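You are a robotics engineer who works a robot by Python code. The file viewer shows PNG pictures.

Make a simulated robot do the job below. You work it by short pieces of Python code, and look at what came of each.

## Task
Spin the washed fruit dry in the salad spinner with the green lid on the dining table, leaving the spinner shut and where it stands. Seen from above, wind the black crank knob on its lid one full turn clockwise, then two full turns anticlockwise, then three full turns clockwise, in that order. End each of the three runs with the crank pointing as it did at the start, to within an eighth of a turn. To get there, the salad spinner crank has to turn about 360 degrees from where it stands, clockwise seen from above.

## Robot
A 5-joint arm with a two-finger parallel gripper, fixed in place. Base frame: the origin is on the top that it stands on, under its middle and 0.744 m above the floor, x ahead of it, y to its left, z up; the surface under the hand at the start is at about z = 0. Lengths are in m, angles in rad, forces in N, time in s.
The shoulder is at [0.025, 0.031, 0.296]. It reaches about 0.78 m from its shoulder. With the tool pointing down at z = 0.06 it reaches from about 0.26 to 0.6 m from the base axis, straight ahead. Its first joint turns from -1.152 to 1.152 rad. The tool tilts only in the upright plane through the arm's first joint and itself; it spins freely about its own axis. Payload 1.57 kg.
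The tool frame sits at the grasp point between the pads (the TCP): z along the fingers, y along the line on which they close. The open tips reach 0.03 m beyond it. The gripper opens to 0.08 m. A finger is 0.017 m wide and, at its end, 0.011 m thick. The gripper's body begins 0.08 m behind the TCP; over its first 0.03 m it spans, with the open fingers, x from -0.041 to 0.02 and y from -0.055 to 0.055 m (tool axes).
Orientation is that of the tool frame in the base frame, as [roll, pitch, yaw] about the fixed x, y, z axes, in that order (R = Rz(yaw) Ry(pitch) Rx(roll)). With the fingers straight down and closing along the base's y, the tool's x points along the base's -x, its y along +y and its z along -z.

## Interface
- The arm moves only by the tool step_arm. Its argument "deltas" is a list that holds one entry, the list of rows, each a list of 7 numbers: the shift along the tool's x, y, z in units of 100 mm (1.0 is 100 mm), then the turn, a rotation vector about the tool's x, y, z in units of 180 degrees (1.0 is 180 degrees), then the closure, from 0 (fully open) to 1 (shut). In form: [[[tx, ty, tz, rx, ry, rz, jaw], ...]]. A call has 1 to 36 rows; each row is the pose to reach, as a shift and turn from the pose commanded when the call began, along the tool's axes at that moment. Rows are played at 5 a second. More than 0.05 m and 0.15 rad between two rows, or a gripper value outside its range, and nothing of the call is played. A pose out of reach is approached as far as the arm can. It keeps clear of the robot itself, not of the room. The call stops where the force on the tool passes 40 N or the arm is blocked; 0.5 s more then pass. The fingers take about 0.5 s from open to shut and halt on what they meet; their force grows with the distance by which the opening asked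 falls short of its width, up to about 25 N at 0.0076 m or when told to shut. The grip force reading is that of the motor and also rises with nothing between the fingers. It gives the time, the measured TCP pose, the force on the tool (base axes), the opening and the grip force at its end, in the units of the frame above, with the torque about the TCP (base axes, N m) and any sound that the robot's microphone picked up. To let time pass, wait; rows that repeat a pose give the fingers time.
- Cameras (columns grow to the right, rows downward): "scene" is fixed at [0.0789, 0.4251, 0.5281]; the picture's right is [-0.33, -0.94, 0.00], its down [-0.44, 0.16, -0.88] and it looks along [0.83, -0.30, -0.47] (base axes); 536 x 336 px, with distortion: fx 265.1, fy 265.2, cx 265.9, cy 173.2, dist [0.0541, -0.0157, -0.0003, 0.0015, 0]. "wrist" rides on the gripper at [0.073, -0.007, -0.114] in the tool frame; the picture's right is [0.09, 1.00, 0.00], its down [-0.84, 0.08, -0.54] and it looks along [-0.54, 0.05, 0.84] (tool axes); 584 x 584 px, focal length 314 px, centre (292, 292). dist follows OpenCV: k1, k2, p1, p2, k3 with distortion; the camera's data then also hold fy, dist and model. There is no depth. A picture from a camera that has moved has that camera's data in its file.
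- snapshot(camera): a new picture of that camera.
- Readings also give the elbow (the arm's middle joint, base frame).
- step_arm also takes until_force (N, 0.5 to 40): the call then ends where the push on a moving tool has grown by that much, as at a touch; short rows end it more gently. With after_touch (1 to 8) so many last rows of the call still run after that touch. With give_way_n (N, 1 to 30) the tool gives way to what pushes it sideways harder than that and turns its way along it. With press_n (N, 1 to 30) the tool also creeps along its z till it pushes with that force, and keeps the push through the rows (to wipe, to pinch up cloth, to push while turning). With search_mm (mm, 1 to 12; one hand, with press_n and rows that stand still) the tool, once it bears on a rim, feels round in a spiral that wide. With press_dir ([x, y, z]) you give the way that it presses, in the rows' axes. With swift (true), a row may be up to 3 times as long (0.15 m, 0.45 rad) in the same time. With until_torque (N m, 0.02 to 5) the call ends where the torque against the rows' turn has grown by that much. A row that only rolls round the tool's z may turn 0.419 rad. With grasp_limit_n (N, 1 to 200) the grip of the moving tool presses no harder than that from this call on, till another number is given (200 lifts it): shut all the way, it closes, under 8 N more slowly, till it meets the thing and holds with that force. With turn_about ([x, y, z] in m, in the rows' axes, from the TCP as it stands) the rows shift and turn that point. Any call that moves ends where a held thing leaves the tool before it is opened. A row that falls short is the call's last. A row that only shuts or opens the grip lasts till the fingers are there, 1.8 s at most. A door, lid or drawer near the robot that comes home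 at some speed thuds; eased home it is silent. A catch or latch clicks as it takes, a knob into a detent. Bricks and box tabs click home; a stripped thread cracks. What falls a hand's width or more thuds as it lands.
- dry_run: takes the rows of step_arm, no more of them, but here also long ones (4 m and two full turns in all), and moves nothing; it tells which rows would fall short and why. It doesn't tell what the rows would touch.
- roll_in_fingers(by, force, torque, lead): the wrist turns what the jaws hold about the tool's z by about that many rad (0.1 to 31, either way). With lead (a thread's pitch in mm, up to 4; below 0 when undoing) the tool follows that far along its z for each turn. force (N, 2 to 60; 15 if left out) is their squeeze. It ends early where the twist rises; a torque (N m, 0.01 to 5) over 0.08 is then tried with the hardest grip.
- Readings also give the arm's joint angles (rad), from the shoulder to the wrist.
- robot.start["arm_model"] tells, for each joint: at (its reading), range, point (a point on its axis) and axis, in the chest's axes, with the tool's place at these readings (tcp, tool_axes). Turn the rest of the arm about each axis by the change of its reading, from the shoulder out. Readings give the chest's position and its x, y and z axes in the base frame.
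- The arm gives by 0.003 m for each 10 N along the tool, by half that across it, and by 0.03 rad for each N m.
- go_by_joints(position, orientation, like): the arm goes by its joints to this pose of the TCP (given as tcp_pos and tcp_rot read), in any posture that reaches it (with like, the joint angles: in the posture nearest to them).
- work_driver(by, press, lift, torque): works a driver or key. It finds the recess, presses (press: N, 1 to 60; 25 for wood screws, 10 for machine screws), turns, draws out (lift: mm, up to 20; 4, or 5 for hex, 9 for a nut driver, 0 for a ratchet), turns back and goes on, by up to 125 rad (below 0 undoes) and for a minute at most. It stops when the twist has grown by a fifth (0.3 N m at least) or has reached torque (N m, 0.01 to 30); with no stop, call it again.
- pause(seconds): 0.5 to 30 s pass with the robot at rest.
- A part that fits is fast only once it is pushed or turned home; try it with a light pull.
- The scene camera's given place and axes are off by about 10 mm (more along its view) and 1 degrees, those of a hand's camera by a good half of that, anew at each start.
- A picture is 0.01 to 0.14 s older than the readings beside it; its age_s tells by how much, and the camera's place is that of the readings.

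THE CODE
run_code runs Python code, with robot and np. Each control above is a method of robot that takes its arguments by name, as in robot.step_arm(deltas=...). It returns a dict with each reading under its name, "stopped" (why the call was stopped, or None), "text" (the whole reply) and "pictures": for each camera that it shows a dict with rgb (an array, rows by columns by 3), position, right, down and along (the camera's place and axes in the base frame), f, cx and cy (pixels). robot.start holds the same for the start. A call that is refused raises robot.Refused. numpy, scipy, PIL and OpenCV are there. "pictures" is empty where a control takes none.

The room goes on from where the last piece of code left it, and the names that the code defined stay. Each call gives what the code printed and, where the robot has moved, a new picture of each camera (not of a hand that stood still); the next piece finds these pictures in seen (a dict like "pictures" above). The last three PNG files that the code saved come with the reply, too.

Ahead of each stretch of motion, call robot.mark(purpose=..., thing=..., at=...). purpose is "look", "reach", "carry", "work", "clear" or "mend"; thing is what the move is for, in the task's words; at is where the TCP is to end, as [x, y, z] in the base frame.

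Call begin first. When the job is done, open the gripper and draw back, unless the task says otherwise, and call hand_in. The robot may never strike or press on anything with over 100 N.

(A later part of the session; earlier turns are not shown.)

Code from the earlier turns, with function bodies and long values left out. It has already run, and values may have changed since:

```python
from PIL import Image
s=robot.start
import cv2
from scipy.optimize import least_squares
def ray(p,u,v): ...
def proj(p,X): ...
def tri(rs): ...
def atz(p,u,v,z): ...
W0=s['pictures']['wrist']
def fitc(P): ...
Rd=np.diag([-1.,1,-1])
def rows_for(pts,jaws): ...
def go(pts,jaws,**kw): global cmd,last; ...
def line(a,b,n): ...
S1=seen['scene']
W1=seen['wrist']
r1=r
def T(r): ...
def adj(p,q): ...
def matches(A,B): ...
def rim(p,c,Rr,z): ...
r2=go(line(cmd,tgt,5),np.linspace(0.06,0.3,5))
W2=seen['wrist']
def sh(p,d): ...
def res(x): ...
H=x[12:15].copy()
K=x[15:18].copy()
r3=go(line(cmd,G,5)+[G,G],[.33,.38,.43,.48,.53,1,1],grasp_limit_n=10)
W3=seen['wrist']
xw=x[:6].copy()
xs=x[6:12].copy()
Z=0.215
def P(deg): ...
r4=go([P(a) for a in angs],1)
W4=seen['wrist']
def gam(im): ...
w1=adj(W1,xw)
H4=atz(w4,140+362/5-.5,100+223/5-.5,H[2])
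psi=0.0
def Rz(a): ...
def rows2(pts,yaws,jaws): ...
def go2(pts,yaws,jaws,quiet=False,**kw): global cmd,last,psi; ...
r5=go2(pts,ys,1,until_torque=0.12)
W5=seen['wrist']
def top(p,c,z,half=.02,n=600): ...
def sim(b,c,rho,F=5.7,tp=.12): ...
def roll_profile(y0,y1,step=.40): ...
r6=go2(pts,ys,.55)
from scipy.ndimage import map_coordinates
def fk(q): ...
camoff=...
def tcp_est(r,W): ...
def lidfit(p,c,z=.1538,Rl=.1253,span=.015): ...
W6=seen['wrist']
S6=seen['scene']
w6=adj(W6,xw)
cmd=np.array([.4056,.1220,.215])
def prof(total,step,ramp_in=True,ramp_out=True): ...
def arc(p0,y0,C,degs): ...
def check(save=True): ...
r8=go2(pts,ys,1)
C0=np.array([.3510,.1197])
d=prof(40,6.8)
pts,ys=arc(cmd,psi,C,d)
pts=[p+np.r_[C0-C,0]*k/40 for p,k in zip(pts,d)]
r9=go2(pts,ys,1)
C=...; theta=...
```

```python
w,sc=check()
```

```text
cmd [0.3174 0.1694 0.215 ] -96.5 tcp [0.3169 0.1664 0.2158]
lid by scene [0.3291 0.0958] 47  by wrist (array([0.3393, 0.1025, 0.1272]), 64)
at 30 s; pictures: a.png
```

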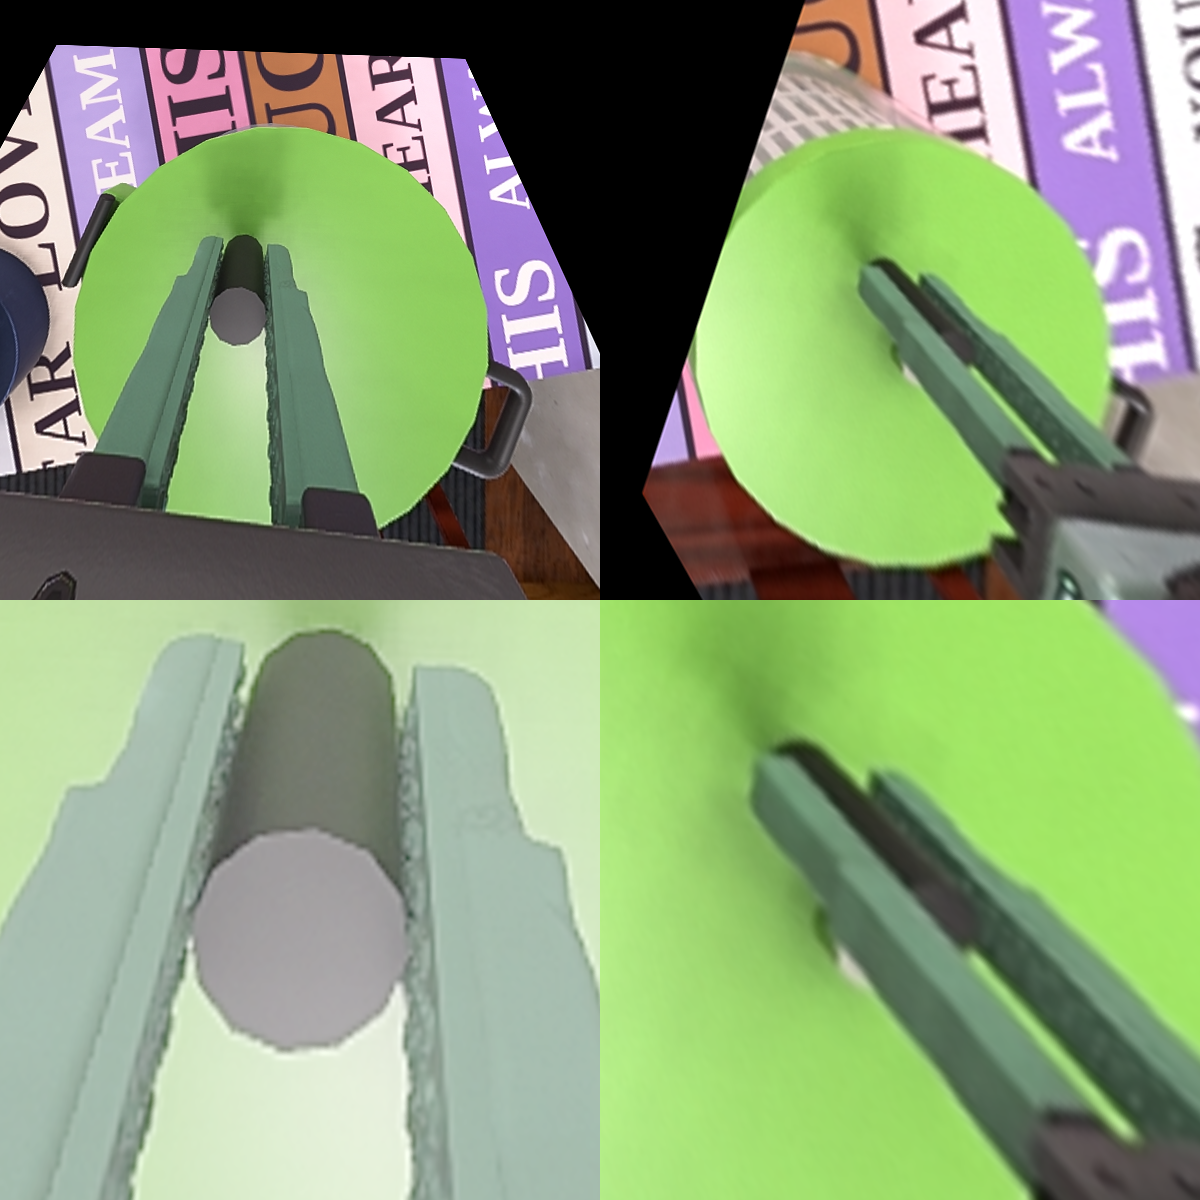

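```python
W9=seen['wrist'];S9=seen['scene']
def edgepts(p,c,z=.1538,Rl=.1253,span=.02):
    im=p['rgb'].astype(float)
    ok=(im[...,1]>140)&(im[...,1]>im[...,0]+12)&(im[...,1]>im[...,2]+35)
    ok=cv2.GaussianBlur(ok.astype(np.float32),(0,0),.7)
    out=[];rr=np.linspace(Rl-span,Rl+span,161)
    for a in np.radians(np.arange(0,360,2)):
        d=np.array([np.cos(a),np.sin(a)]);X=np.c_[c[:2]+rr[:,None]*d,np.full(len(rr),z)]
        uv=proj(p,X);v=map_coordinates(ok,[uv[:,1],uv[:,0]],order=1,cval=np.nan)
        if not v[0]>.9: continue
        if (p['position'][:2]-X[80,:2])@d>0: continue
        i=np.argmax(~(v>.5))
        if i>0 and i<155 and not np.isnan(v[i:i+5]).any(): out.append(ray(p,*uv[i]))
    return out
def lid3d(w,sc,c):
    rs=edgepts(w,c)+edgepts(sc,c);O=np.array([r[0] for r in rs]);D=np.array([r[1] for r in rs])
    def f(q):
        n=np.array([q[3],q[4],1]);t=((q[:3]-O)@n)/(D@n);return np.linalg.norm(O+D*t[:,None]-q[:3],axis=1)-.1248
    r=least_squares(f,[c[0],c[1],.1538,0,0],loss='cauchy',f_scale=.001,x_scale=[1,1,1,10,10])
    return r.x[:3],np.degrees(r.x[3:]).round(1),int((abs(r.fun)<.002).sum()),len(rs)
print(lid3d(w1,adj(S1,xs),H));print(lid3d(w6,adj(S6,xs),H4));print(lid3d(w,sc,np.array([.338,.104])))
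print(fk(r9['joint angles']),r9['tcp_rot'])
Image.fromarray(S9['rgb'][170:,270:]).resize((1330,830),Image.BICUBIC).save('b.png')
Image.fromarray(top(w,[.338,.104],.147,.2,1000)).save('c.png')
```

```text
(array([0.3511, 0.1184, 0.1525]), array([-1.2,  0. ]), 249, 269)
(array([0.3584, 0.0849, 0.1548]), array([-1.3,  0. ]), 193, 222)
(array([0.3386, 0.1054, 0.1568]), array([0. , 2.1]), 156, 212)
[0.3174 0.166  0.2168] [3.141, 0.0, 1.444]
at 30 s; pictures: b.png, c.png
```

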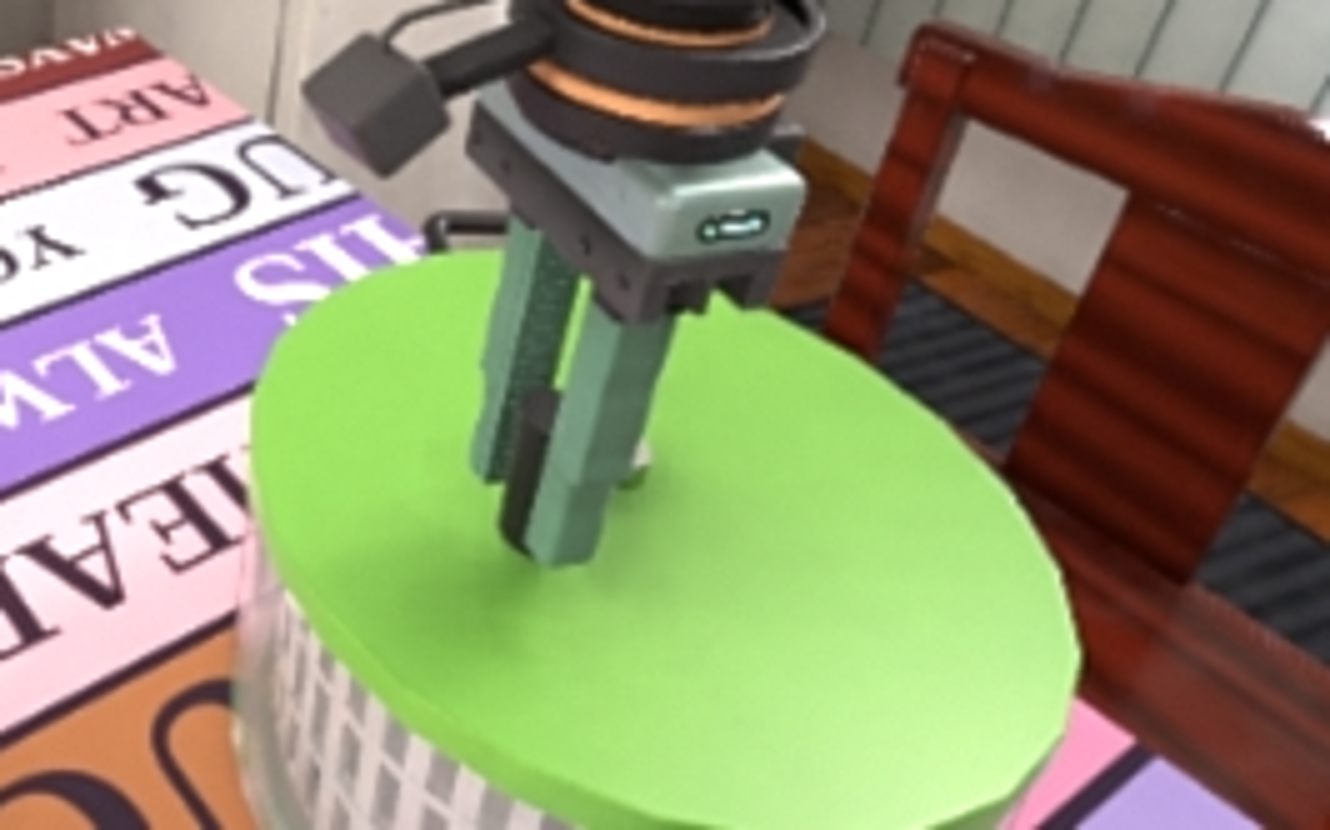

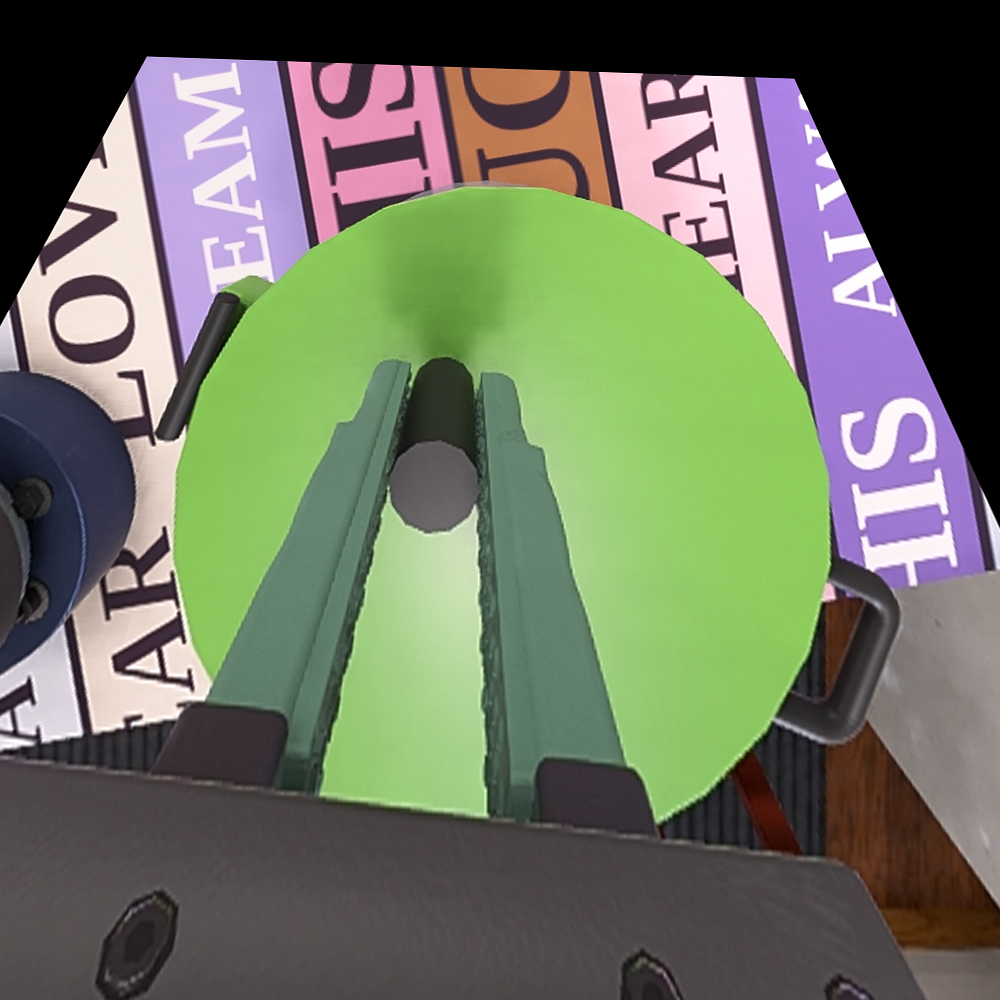

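```python
d=prof(17,3.5);pts,ys=arc(cmd,psi,np.array([.357,.209]),d)
pts=[p+np.array([0,-.003,0])*min(1,k/8) for p,k in zip(pts,d)]
robot.mark(purpose='mend',thing='salad spinner',at=pts[-1].tolist())
r10=go2(pts,ys,1)
```

```text
time_s: 31.3
tcp_pos: [0.3292, 0.1547, 0.2146]
tcp_rot: [-3.138, 0.002, 1.741]
force: [-5.7, 2.2, 1.2]
torque: [-0.03, -0.07, -0.31]
grip_width: 0.0215
finger_force: 25.2
joint angles: [-0.44, 0.089, 0.0, 1.97, 0.0, 1.086, 1.841]
joints allow a turn about the tool's z of: [1.047, -4.712]
stopped None
at 31 s; pictures: scene, wrist
```

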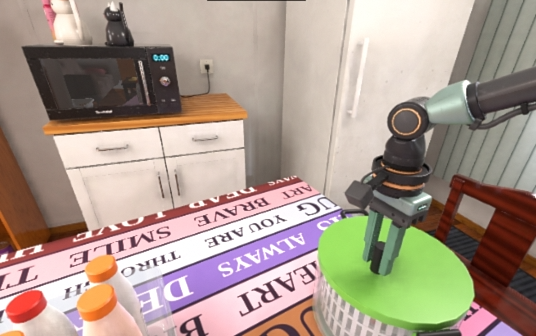

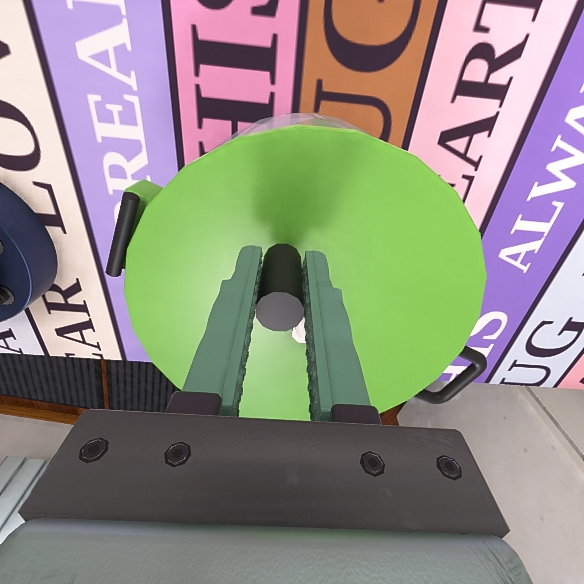

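```python
C=np.array([.365,.10])
w,sc=check();print(lid3d(w,sc,C))
```

```text
cmd [0.3307 0.1566 0.215 ] -79.5 tcp [0.3286 0.1553 0.2149]
lid by scene [0.3594 0.0977] 115  by wrist (array([0.3576, 0.098 , 0.1247]), 130)
(array([0.3577, 0.098 , 0.1536]), array([-0.3, -0.3]), 150, 211)
at 31 s; pictures: a.png
```

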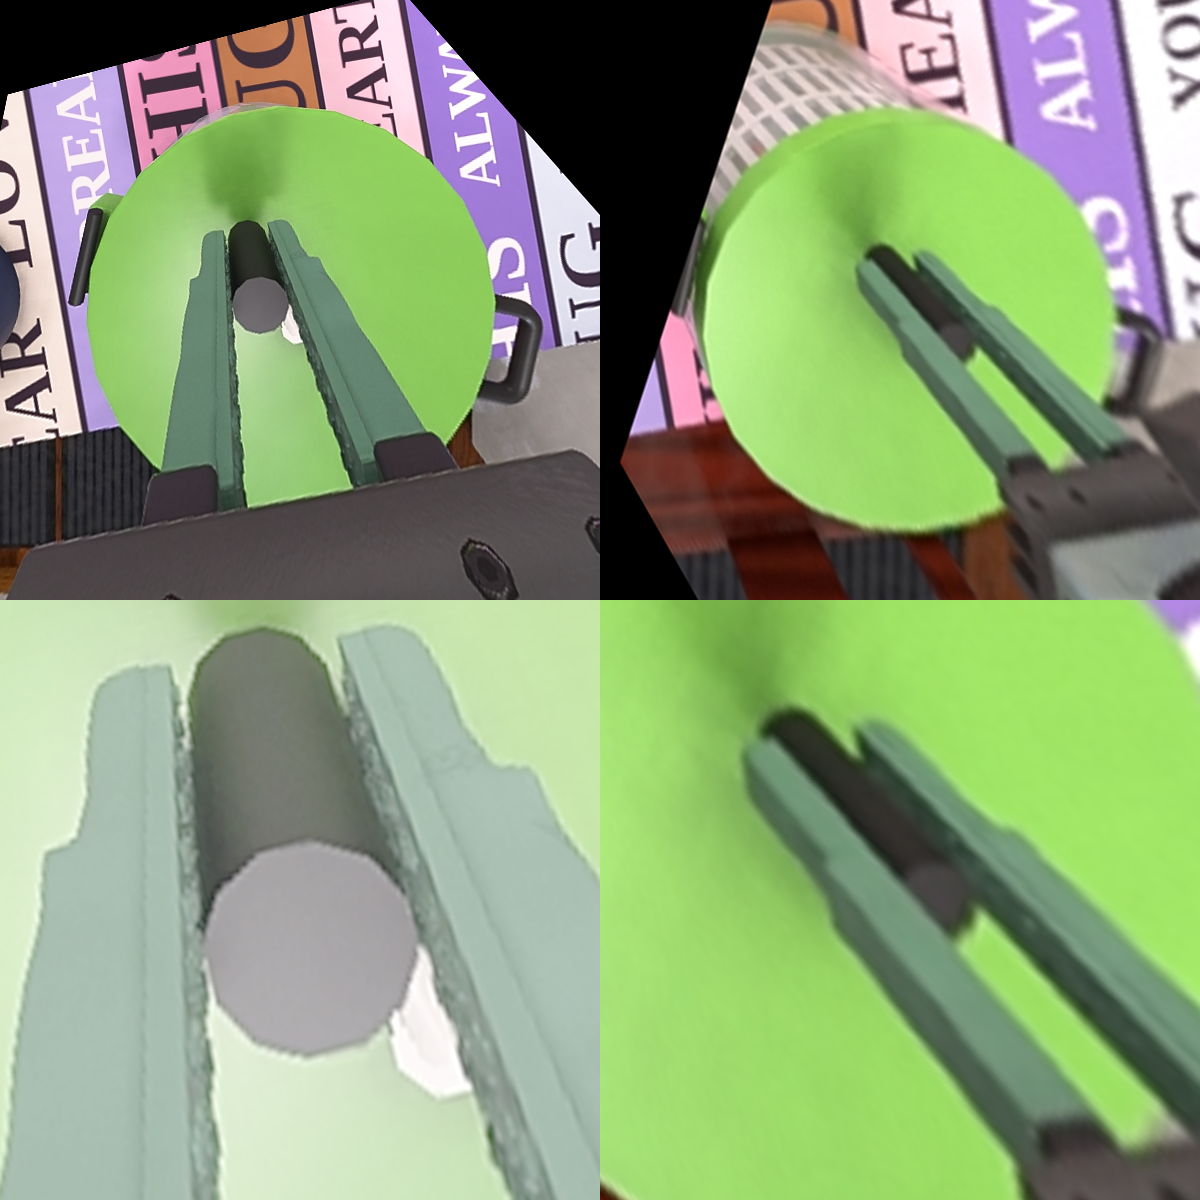

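```python
def rewind(Kc,y1,purpose='work'):
    sg=np.sign(y1-psi)
    ys=[psi,psi+sg*.13]+roll_profile(psi+sg*.13,y1)
    pts=[cmd.copy()]+[np.array(Kc)]*(len(ys)-1)
    t=robot.dry_run(deltas=[rows2(pts,ys,[.55]*len(ys))])['text'];print(t)
    assert 'every row' in t
    robot.mark(purpose=purpose,thing='black crank knob',at=list(map(float,Kc)))
    return go2(pts,ys,.55)
r11=rewind([.3297,.1503,Z],np.radians(-145))
```

```text
every row is in reach
time_s: 33.7
tcp_pos: [0.33, 0.1497, 0.2156]
tcp_rot: [-3.14, 0.0, 0.607]
force: [0.6, -0.2, 0.5]
torque: [-0.02, 0.02, -0.04]
grip_width: 0.0365
finger_force: 0.1
joint angles: [-0.424, 0.082, 0.0, 1.979, 0.0, 1.082, 2.962]
joints allow a turn about the tool's z of: [0.0, -5.934]
stopped None
at 34 s; pictures: scene, wrist
```

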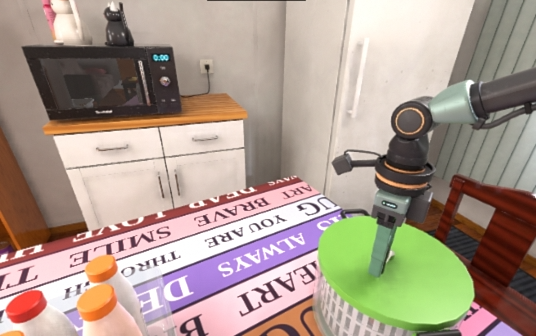

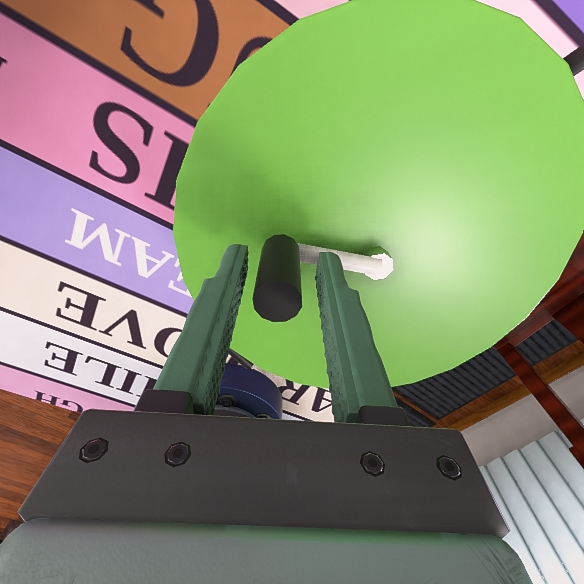

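```python
C=np.array([.358,.098])
w,sc=check();print(lid3d(w,sc,C))
```

```text
cmd [0.3297 0.1503 0.215 ] -145.0 tcp [0.3302 0.1498 0.2146]
lid by scene [0.3591 0.0981] 118  by wrist (array([0.3565, 0.0987, 0.1244]), 119)
(array([0.3595, 0.0979, 0.1557]), array([ 0.5, -1.3]), 183, 216)
at 34 s; pictures: a.png
```

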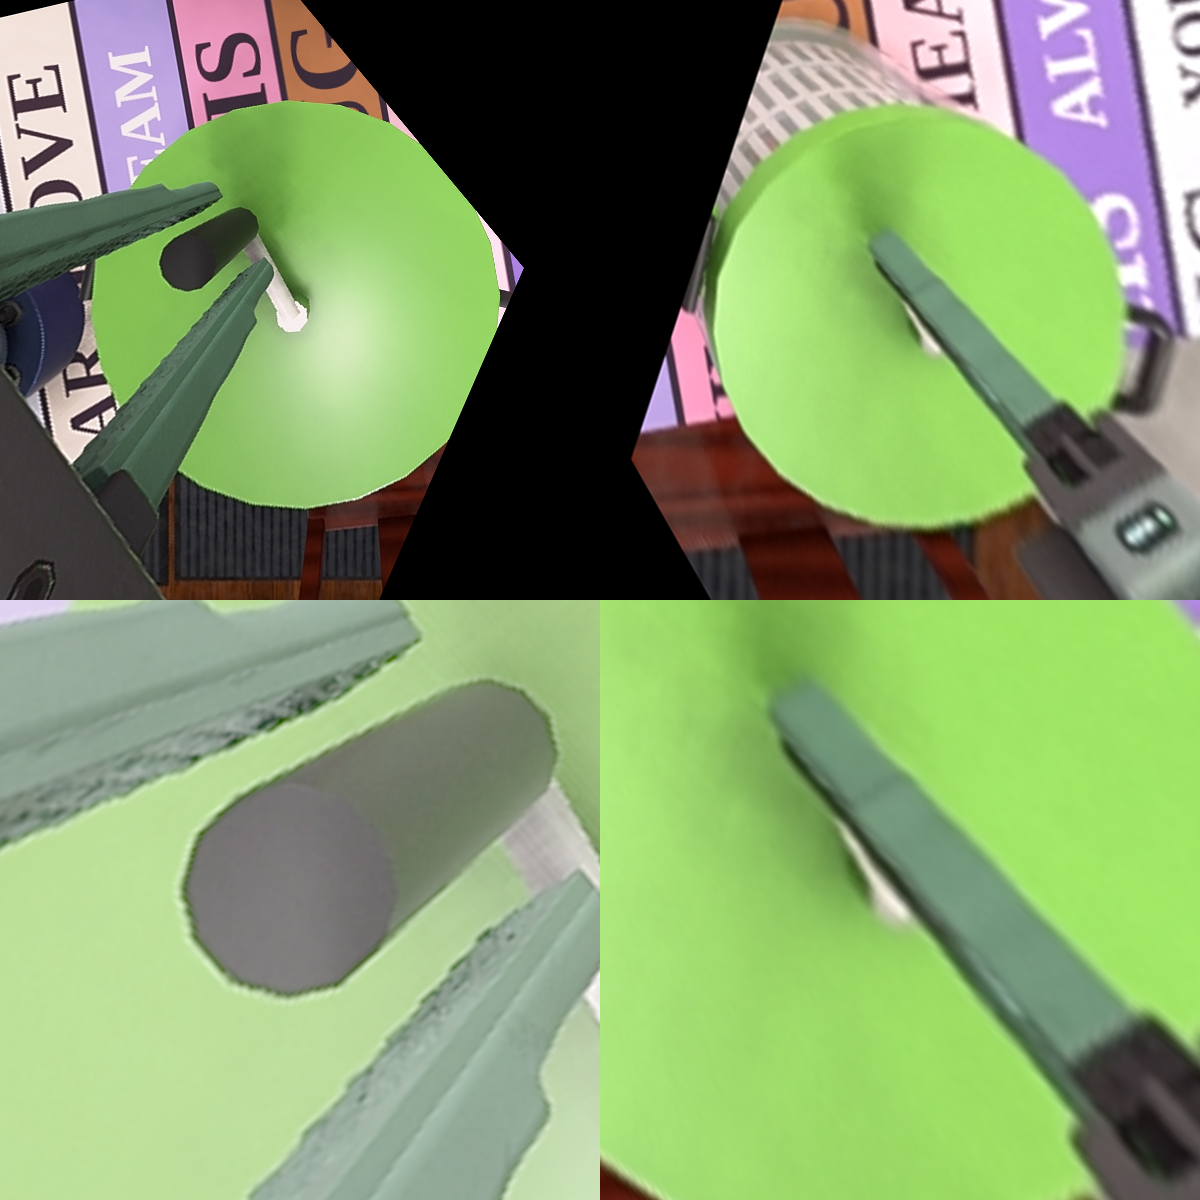

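```python
camR=T(r3)[1].T@np.stack([W3['right'],W3['down'],W3['along']],1)
camR=np.mean([T(r)[1].T@np.stack([W['right'],W['down'],W['along']],1) for r,W in [(s,W0),(r1,W1),(r2,W2),(r3,W3),(r4,W4),(r5,W5),(r6,W6)]],0)
def wcmd(W):
    R=Rz(psi)@Rd;p=dict(W);p['position']=cmd+R@camoff;p['right'],p['down'],p['along']=(R@camR).T
    return adj(p,xw)
wc=wcmd(seen['wrist'])
hub=atz(wc,379.7,264,H[2]);kn=atz(wc,277.3,300.3,K[2]);print(hub,kn,np.linalg.norm((kn-hub)[:2]),lidfit(wc,hub))
Kc=np.array([.3290,.1513,Z]);theta=np.degrees(np.arctan2(*(Kc[:2]-[.3581,.0987])[::-1]));print(theta)
u=lambda d:np.array([np.cos(np.radians(d)),np.sin(np.radians(d))])
C=Kc[:2]-.06*u(theta);print(C)
assert np.linalg.norm(C-hub[:2])<.003
pts,ys=arc(Kc,psi,C,prof(276-theta,8));print(len(pts))
robot.mark(purpose='work',thing='black crank knob',at=pts[-1].tolist())
go2([Kc,Kc],psi,[.7,1])
r12=go2(pts,ys,1)
if r12['stopped'] is None: theta=276
```

```text
[0.359  0.0994 0.1658] [0.3297 0.1516 0.2216] 0.059921842583379334 (array([0.3572, 0.0992, 0.1245]), 119)
118.9527697298743
[0.358  0.0988]
22
time_s: 34.3
tcp_pos: [0.3306, 0.1498, 0.2146]
tcp_rot: [-3.141, 0.001, 0.61]
force: [0.4, 1.7, -1.1]
torque: [-0.03, 0.02, 0.01]
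grip_width: 0.0215
finger_force: 24.6
joint angles: [-0.428, 0.084, 0.0, 1.977, 0.0, 1.082, 2.96]
joints allow a turn about the tool's z of: [0.0, -5.934]
stopped None
time_s: 39.1
tcp_pos: [0.3648, 0.038, 0.2134]
tcp_rot: [3.142, -0.007, -2.928]
force: [1.2, 3.2, 2.2]
torque: [-0.04, 0.07, -0.02]
grip_width: 0.0215
finger_force: 25.2
joint angles: [-0.103, 0.098, 0.0, 1.962, 0.0, 1.087, -0.11]
joints allow a turn about the tool's z of: [2.967, -2.793]
stopped None
at 39 s; pictures: scene, wrist
```

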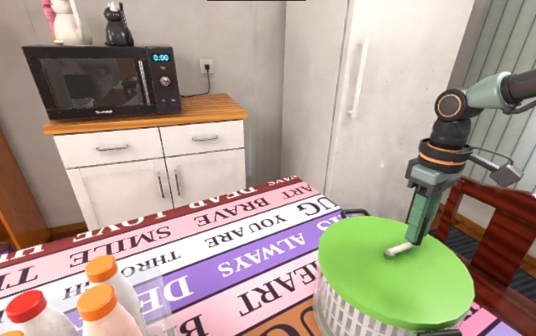

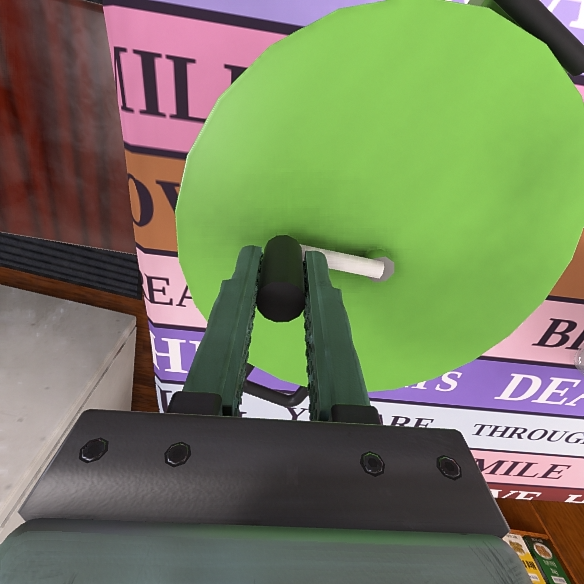

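```python
w,sc=check();print(lid3d(w,sc,C))
```

```text
cmd [0.3643 0.0391 0.215 ] 12.0 tcp [0.3638 0.0379 0.2141]
lid by scene [0.3595 0.0971] 108  by wrist (array([0.3594, 0.0976, 0.1241]), 125)
(array([0.3591, 0.099 , 0.1535]), array([-0.7,  0.9]), 208, 225)
at 39 s; pictures: a.png
```

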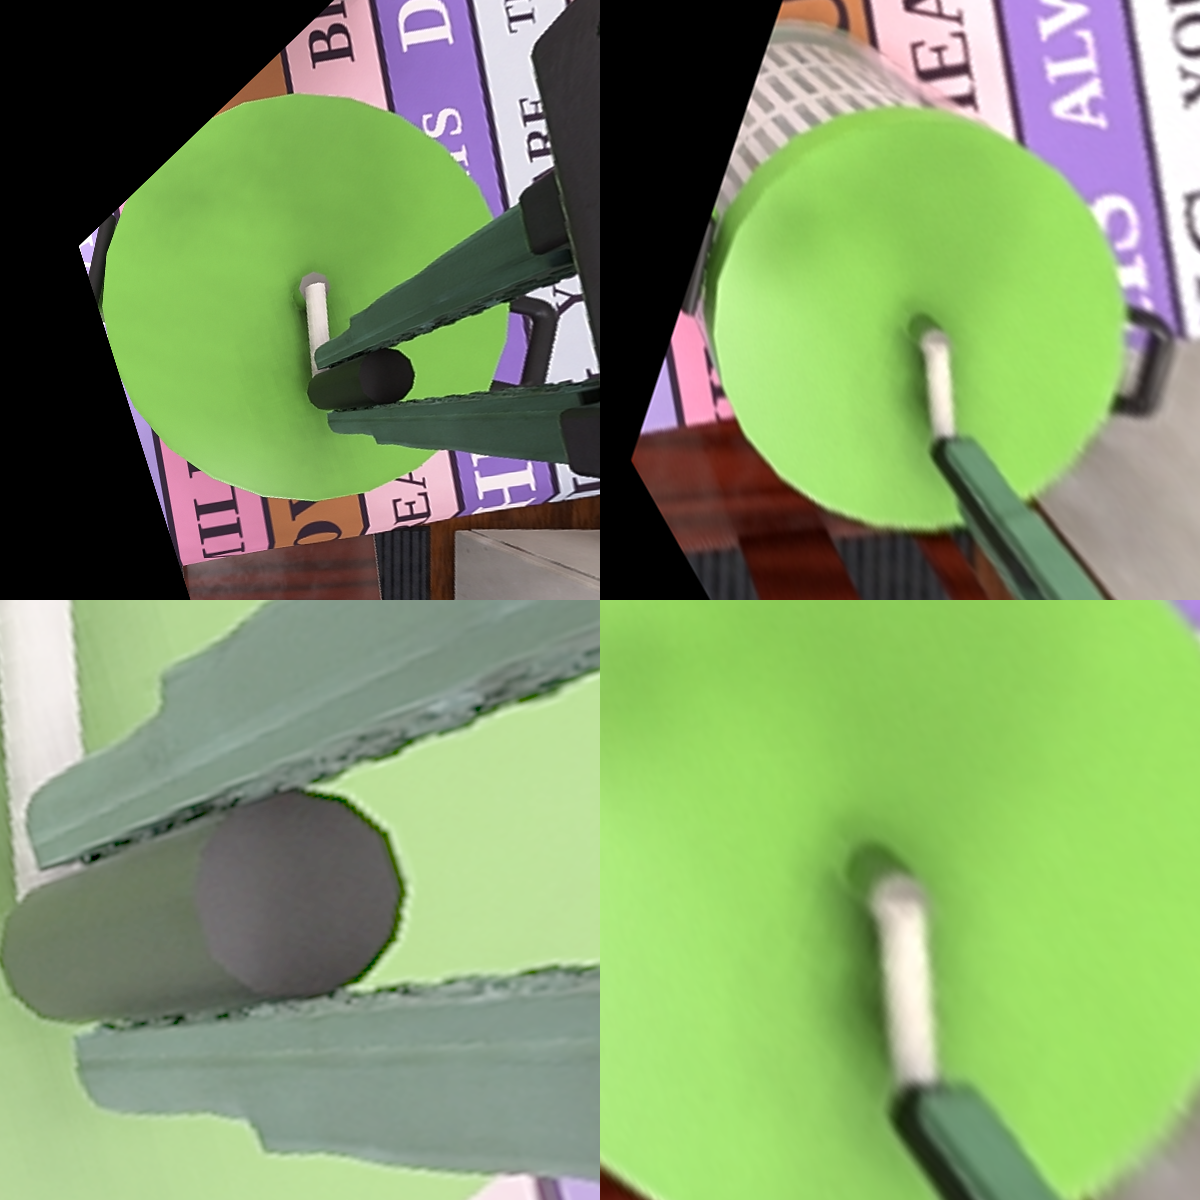

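```python
d=prof(8,1.6);pts,ys=arc(cmd,psi,C,d)
dC=np.array([-.0082,.0225])
pts=[p+np.r_[dC,0]*k/8 for p,k in zip(pts,d)]
robot.mark(purpose='mend',thing='salad spinner',at=pts[-1].tolist())
r13=go2(pts,ys,1)
if r13['stopped'] is None: theta+=8;C=C+dC
```

```text
time_s: 40.7
tcp_pos: [0.3653, 0.0622, 0.2157]
tcp_rot: [3.141, 0.004, -2.799]
force: [3.1, -1.9, 0.5]
torque: [-0.09, 0.03, -0.29]
grip_width: 0.0216
finger_force: 25.1
joint angles: [-0.168, 0.108, 0.0, 1.946, 0.0, 1.084, -0.175]
joints allow a turn about the tool's z of: [3.142, -2.793]
stopped None
at 41 s; pictures: scene, wrist
```

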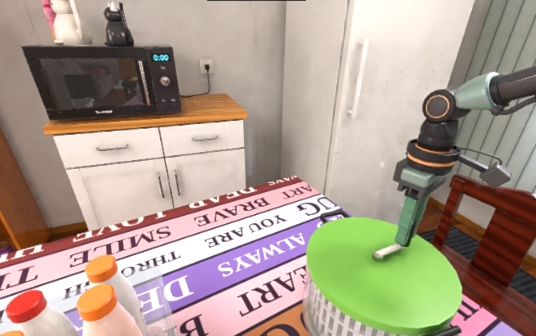

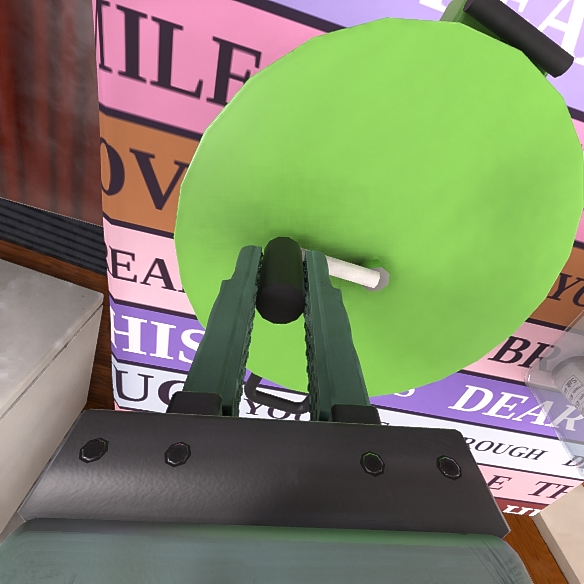

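```python
w,sc=check();print(lid3d(w,sc,C))
```

```text
cmd [0.3644 0.0631 0.215 ] 20.0 tcp [0.3654 0.0622 0.2156]
lid by scene [0.3614 0.1208] 98  by wrist (array([0.3611, 0.1218, 0.1248]), 140)
(array([0.3603, 0.1229, 0.1544]), array([-1.1,  0.8]), 225, 246)
at 41 s; pictures: a.png
```

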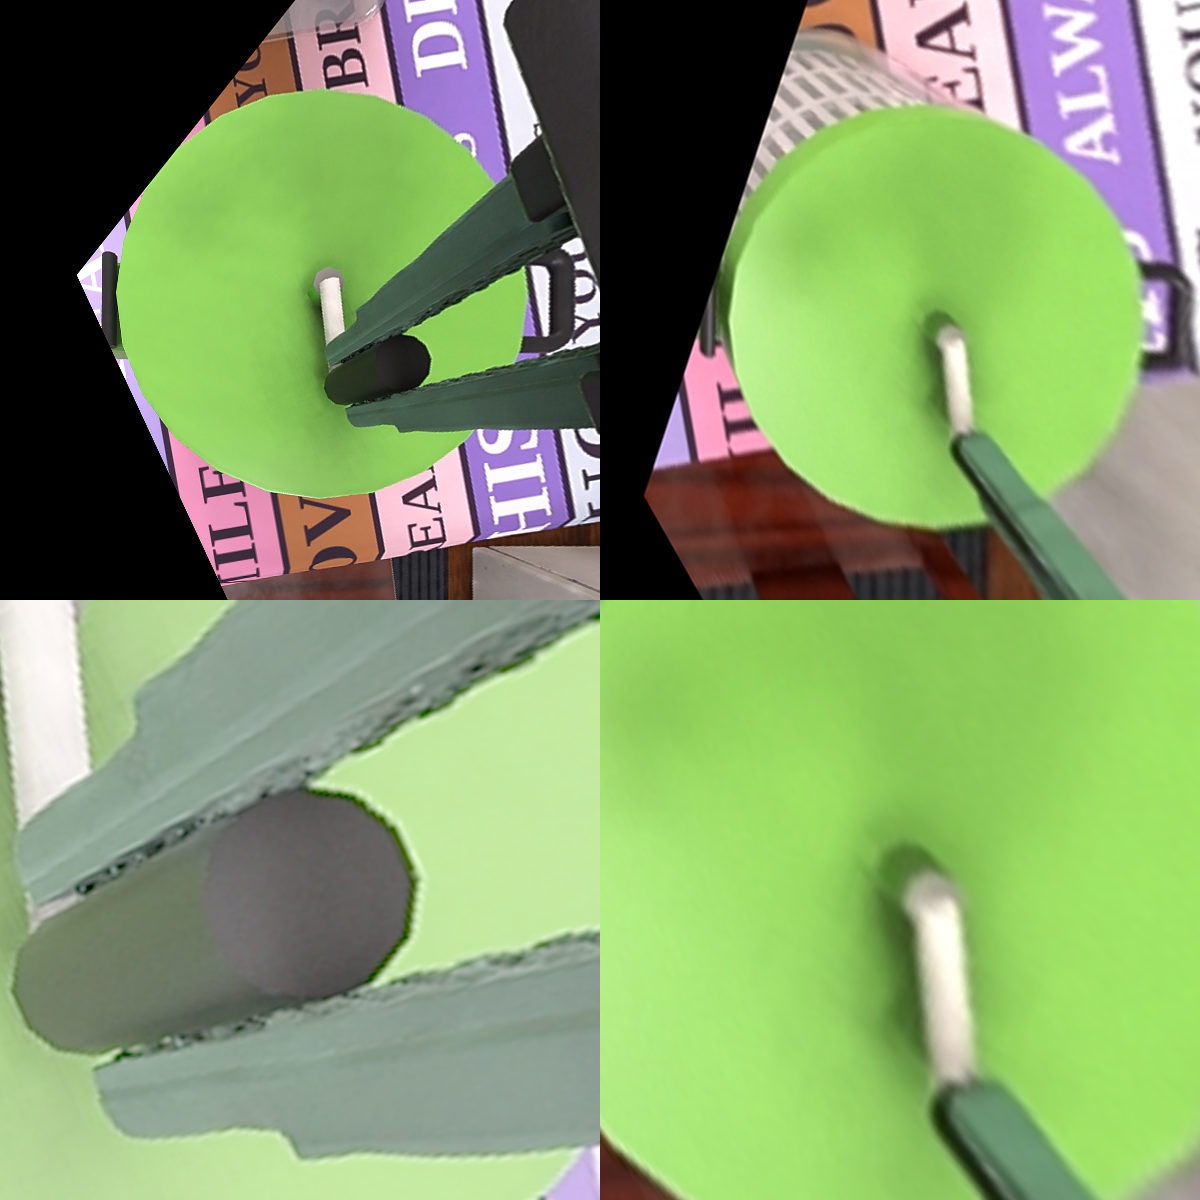

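```python
wc=wcmd(seen['wrist'])
print(atz(wc,379,278,H[2]),atz(wc,281,304,K[2]))
C=np.array([.3608,.1218]);p0=np.array([.3652,.0622,Z]);theta=275.
pts,ys=arc(p0,np.radians(19.2),C,prof(177.5,8.3));print(len(pts))
print(robot.dry_run(deltas=[rows2(pts,ys,[1]*len(ys))])['text'])
robot.mark(purpose='work',thing='black crank knob',at=pts[-1].tolist())
r14=go2(pts,ys,1)
if r14['stopped'] is None: theta+=177.5
```

```text
[0.3575 0.1249 0.1658] [0.3651 0.064  0.2216]
24
every row is in reach
time_s: 46.1
tcp_pos: [0.3601, 0.1814, 0.2146]
tcp_rot: [-3.14, -0.007, 0.299]
force: [3.7, 3.7, -0.9]
torque: [0.05, 0.03, 0.18]
grip_width: 0.0214
finger_force: 25.3
joint angles: [-0.466, 0.22, 0.0, 1.81, 0.0, 1.105, -2.974]
joints allow a turn about the tool's z of: [5.934, 0.0]
stopped None
at 46 s; pictures: scene, wrist
```

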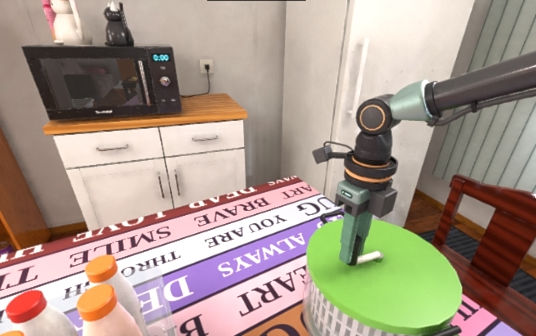

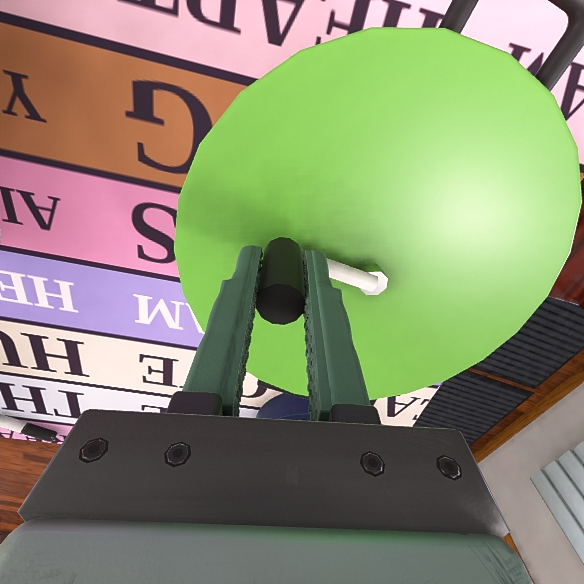

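```python
w,sc=check();print(lid3d(w,sc,C))
```

```text
cmd [0.359  0.1815 0.215 ] 196.7 tcp [0.3592 0.1815 0.2147]
lid by scene [0.3611 0.1206] 110  by wrist (array([0.3587, 0.122 , 0.1244]), 149)
(array([0.3576, 0.1226, 0.1552]), array([-1.2, -0.3]), 211, 242)
at 46 s; pictures: a.png
```

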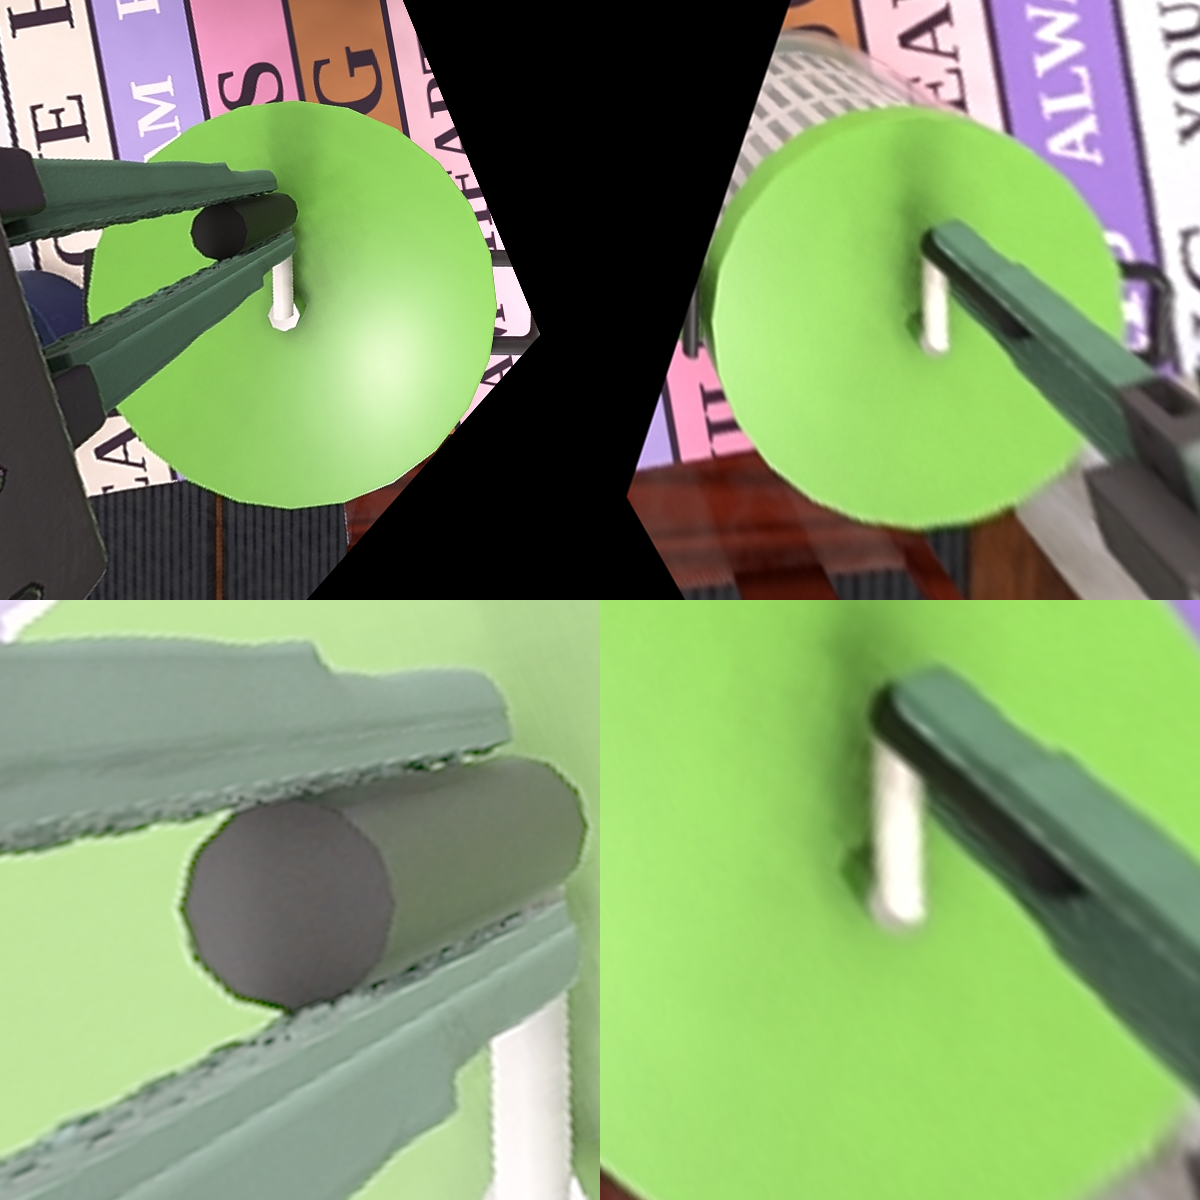

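```python
az=lambda p:np.degrees(np.arctan2(p[1],p[0]))
def stroke(deg):
    global theta
    pts,ys=arc(cmd,psi,C,prof(deg,8.45))
    robot.mark(purpose='work',thing='black crank knob',at=pts[-1].tolist())
    r=go2([cmd.copy()]*2,psi,[.7,1]);assert r['stopped'] is None and .019<r['grip_width']<.024
    for i in range(0,len(pts),36):
        t=robot.dry_run(deltas=[rows2(pts[i:i+36],ys[i:i+36],[1]*36)])['text'];assert 'every row' in t,t
        r=go2(pts[i:i+36],ys[i:i+36],1);assert r['stopped'] is None and .019<r['grip_width']<.024
    theta+=deg
Kc=np.array([.3588,.1817,Z]);C=np.array([.3604,.1217]);theta=451.5
rewind(Kc,np.radians(az(Kc)-171))
stroke(340.5)
```

```text
every row is in reach
time_s: 50.7
tcp_pos: [0.3599, 0.1812, 0.215]
tcp_rot: [-3.141, 0.0, 0.626]
force: [0.1, -0.4, 0.1]
torque: [0.0, 0.01, -0.01]
grip_width: 0.0365
finger_force: 0.1
joint angles: [-0.466, 0.225, 0.0, 1.803, 0.0, 1.115, 2.983]
joints allow a turn about the tool's z of: [0.0, -5.934]
stopped None
time_s: 51.7
tcp_pos: [0.36, 0.1815, 0.2149]
tcp_rot: [3.141, 0.001, 0.624]
force: [-0.4, 0.9, 0.1]
mean force: [-0.12, 0.86, 0.14]
torque: [0.01, -0.02, -0.01]
grip_width: 0.0213
finger_force: 24.8
joint angles: [-0.466, 0.225, 0.0, 1.803, 0.0, 1.115, 2.985]
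joints allow a turn about the tool's z of: [0.0, -5.934]
stopped None
time_s: 59.3
tcp_pos: [0.417, 0.1425, 0.2147]
tcp_rot: [-3.14, 0.001, -0.584]
force: [2.9, 0.7, 0.1]
torque: [-0.17, -0.05, 0.13]
grip_width: 0.0213
finger_force: 25.3
joint angles: [-0.33, 0.361, 0.0, 1.62, 0.0, 1.161, -2.227]
joints allow a turn about the tool's z of: [5.236, -0.698]
stopped None
time_s: 61.3
tcp_pos: [0.3796, 0.178, 0.2144]
tcp_rot: [-3.141, -0.003, 0.293]
force: [2.6, 3.7, 0.2]
torque: [-0.05, 0.06, 0.08]
grip_width: 0.0213
finger_force: 25.5
joint angles: [-0.438, 0.279, 0.0, 1.733, 0.0, 1.126, -2.997]
joints allow a turn about the tool's z of: [5.934, 0.0]
stopped None
at 62 s; pictures: scene, wrist
```

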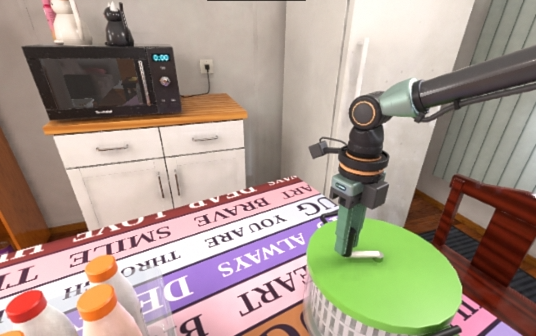

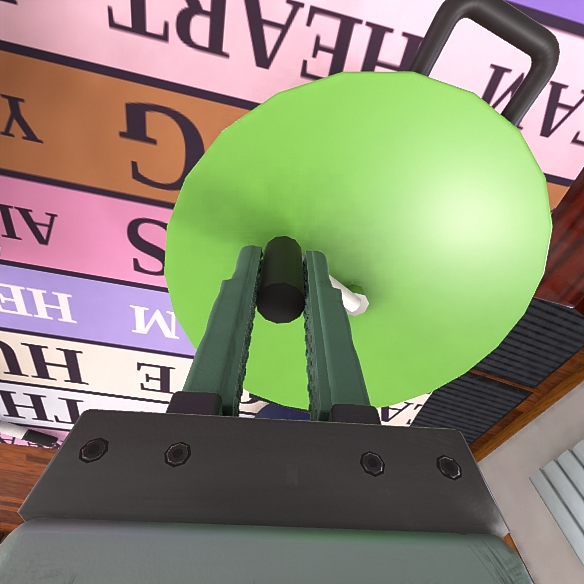

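```python
w,sc=check();print(lid3d(w,sc,C),theta)
```

```text
cmd [0.3789 0.1788 0.215 ] 196.4 tcp [0.3785 0.1779 0.2149]
lid by scene [0.3612 0.1201] 102  by wrist (array([0.359 , 0.1211, 0.1245]), 149)
(array([0.3581, 0.1224, 0.1555]), array([-1.3, -0.3]), 205, 242) 792.0
at 62 s; pictures: a.png
```

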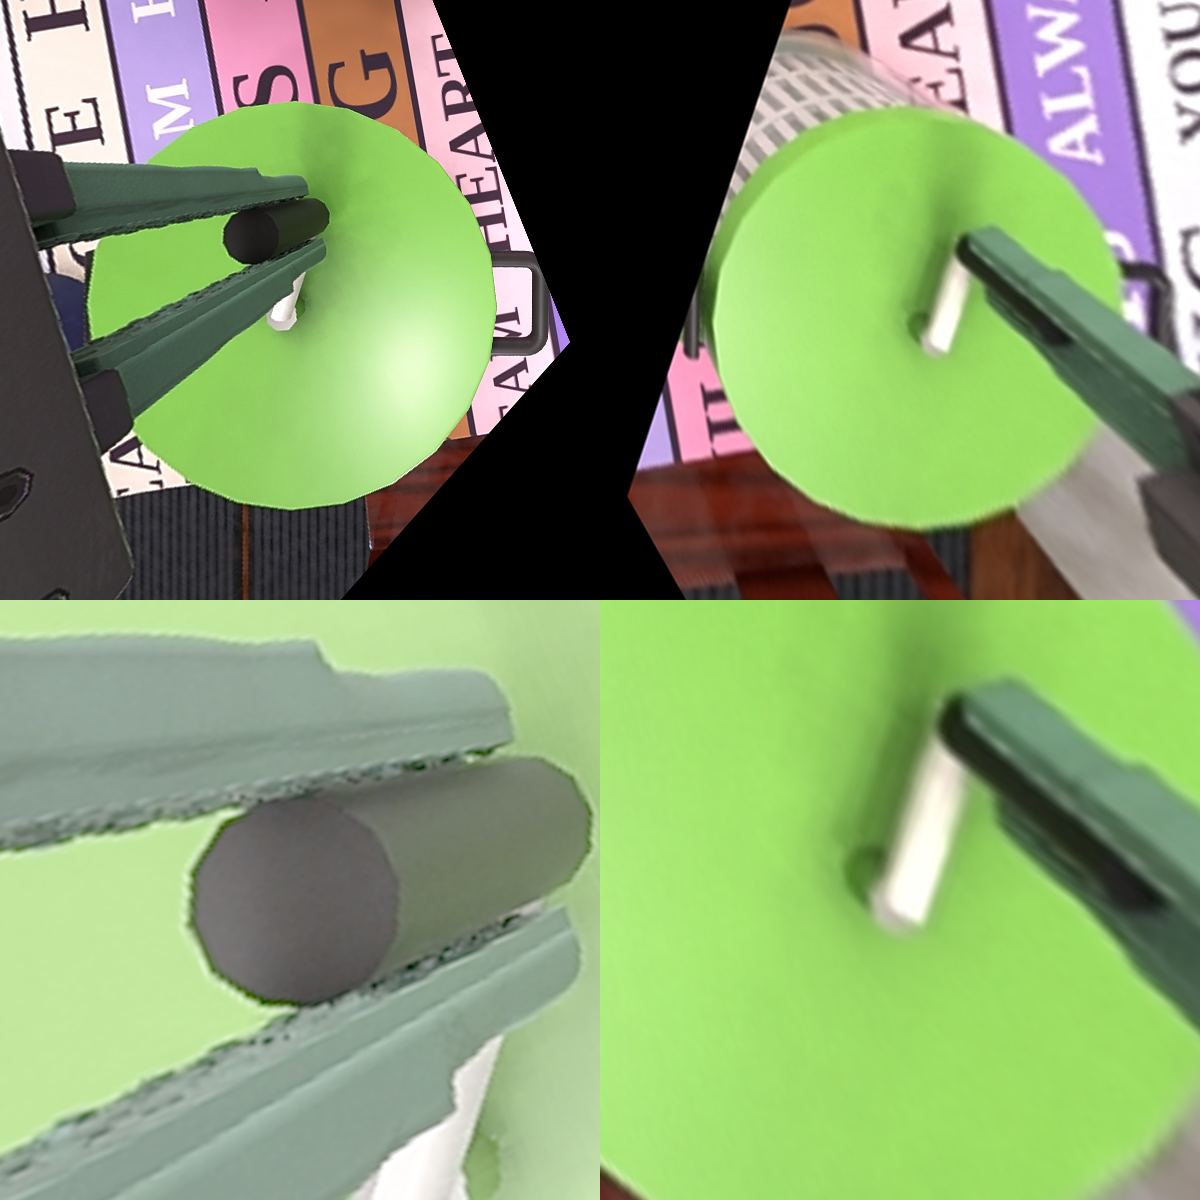

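```python
pts,ys=arc(cmd,psi,C,prof(-288,8.45));assert len(pts)<=36
robot.mark(purpose='work',thing='black crank knob',at=pts[-1].tolist())
r=go2(pts,ys,1);assert r['stopped'] is None and np.linalg.norm(r['force'])<9
theta-=288
rewind(cmd.copy(),np.radians(125))
stroke(-258)
```

```text
time_s: 69.0
tcp_pos: [0.3124, 0.1543, 0.2138]
tcp_rot: [-3.139, 0.002, 1.541]
force: [-2.2, 0.5, -0.1]
torque: [0.08, -0.2, -0.13]
grip_width: 0.0213
finger_force: 25.2
joint angles: [-0.463, 0.031, 0.0, 2.037, 0.0, 1.077, 2.065]
joints allow a turn about the tool's z of: [0.873, -5.061]
stopped None
every row is in reach
time_s: 72.5
tcp_pos: [0.3129, 0.1545, 0.2139]
tcp_rot: [3.14, 0.001, -0.958]
force: [-0.2, -0.1, -0.5]
torque: [0.0, 0.0, -0.01]
grip_width: 0.0363
finger_force: 0.1
joint angles: [-0.463, 0.031, 0.0, 2.035, 0.0, 1.075, -1.721]
joints allow a turn about the tool's z of: [4.712, -1.222]
stopped None
time_s: 73.5
tcp_pos: [0.3129, 0.1546, 0.2139]
tcp_rot: [3.142, 0.001, -0.961]
force: [1.6, 1.1, 0.0]
mean force: [-0.54, -0.7, 0.3]
torque: [0.2, 0.18, 0.08]
grip_width: 0.0216
finger_force: 25.1
joint angles: [-0.463, 0.033, 0.0, 2.035, 0.0, 1.075, -1.717]
joints allow a turn about the tool's z of: [4.712, -1.222]
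stopped None
time_s: 80.5
tcp_pos: [0.3366, 0.0643, 0.2142]
tcp_rot: [3.139, -0.002, 0.814]
force: [1.1, 0.9, 0.4]
torque: [-0.09, -0.17, -0.07]
grip_width: 0.0216
finger_force: 25.2
joint angles: [-0.19, 0.005, 0.0, 2.065, 0.0, 1.068, 2.519]
joints allow a turn about the tool's z of: [0.349, -5.411]
stopped None
at 80 s; pictures: scene, wrist
```

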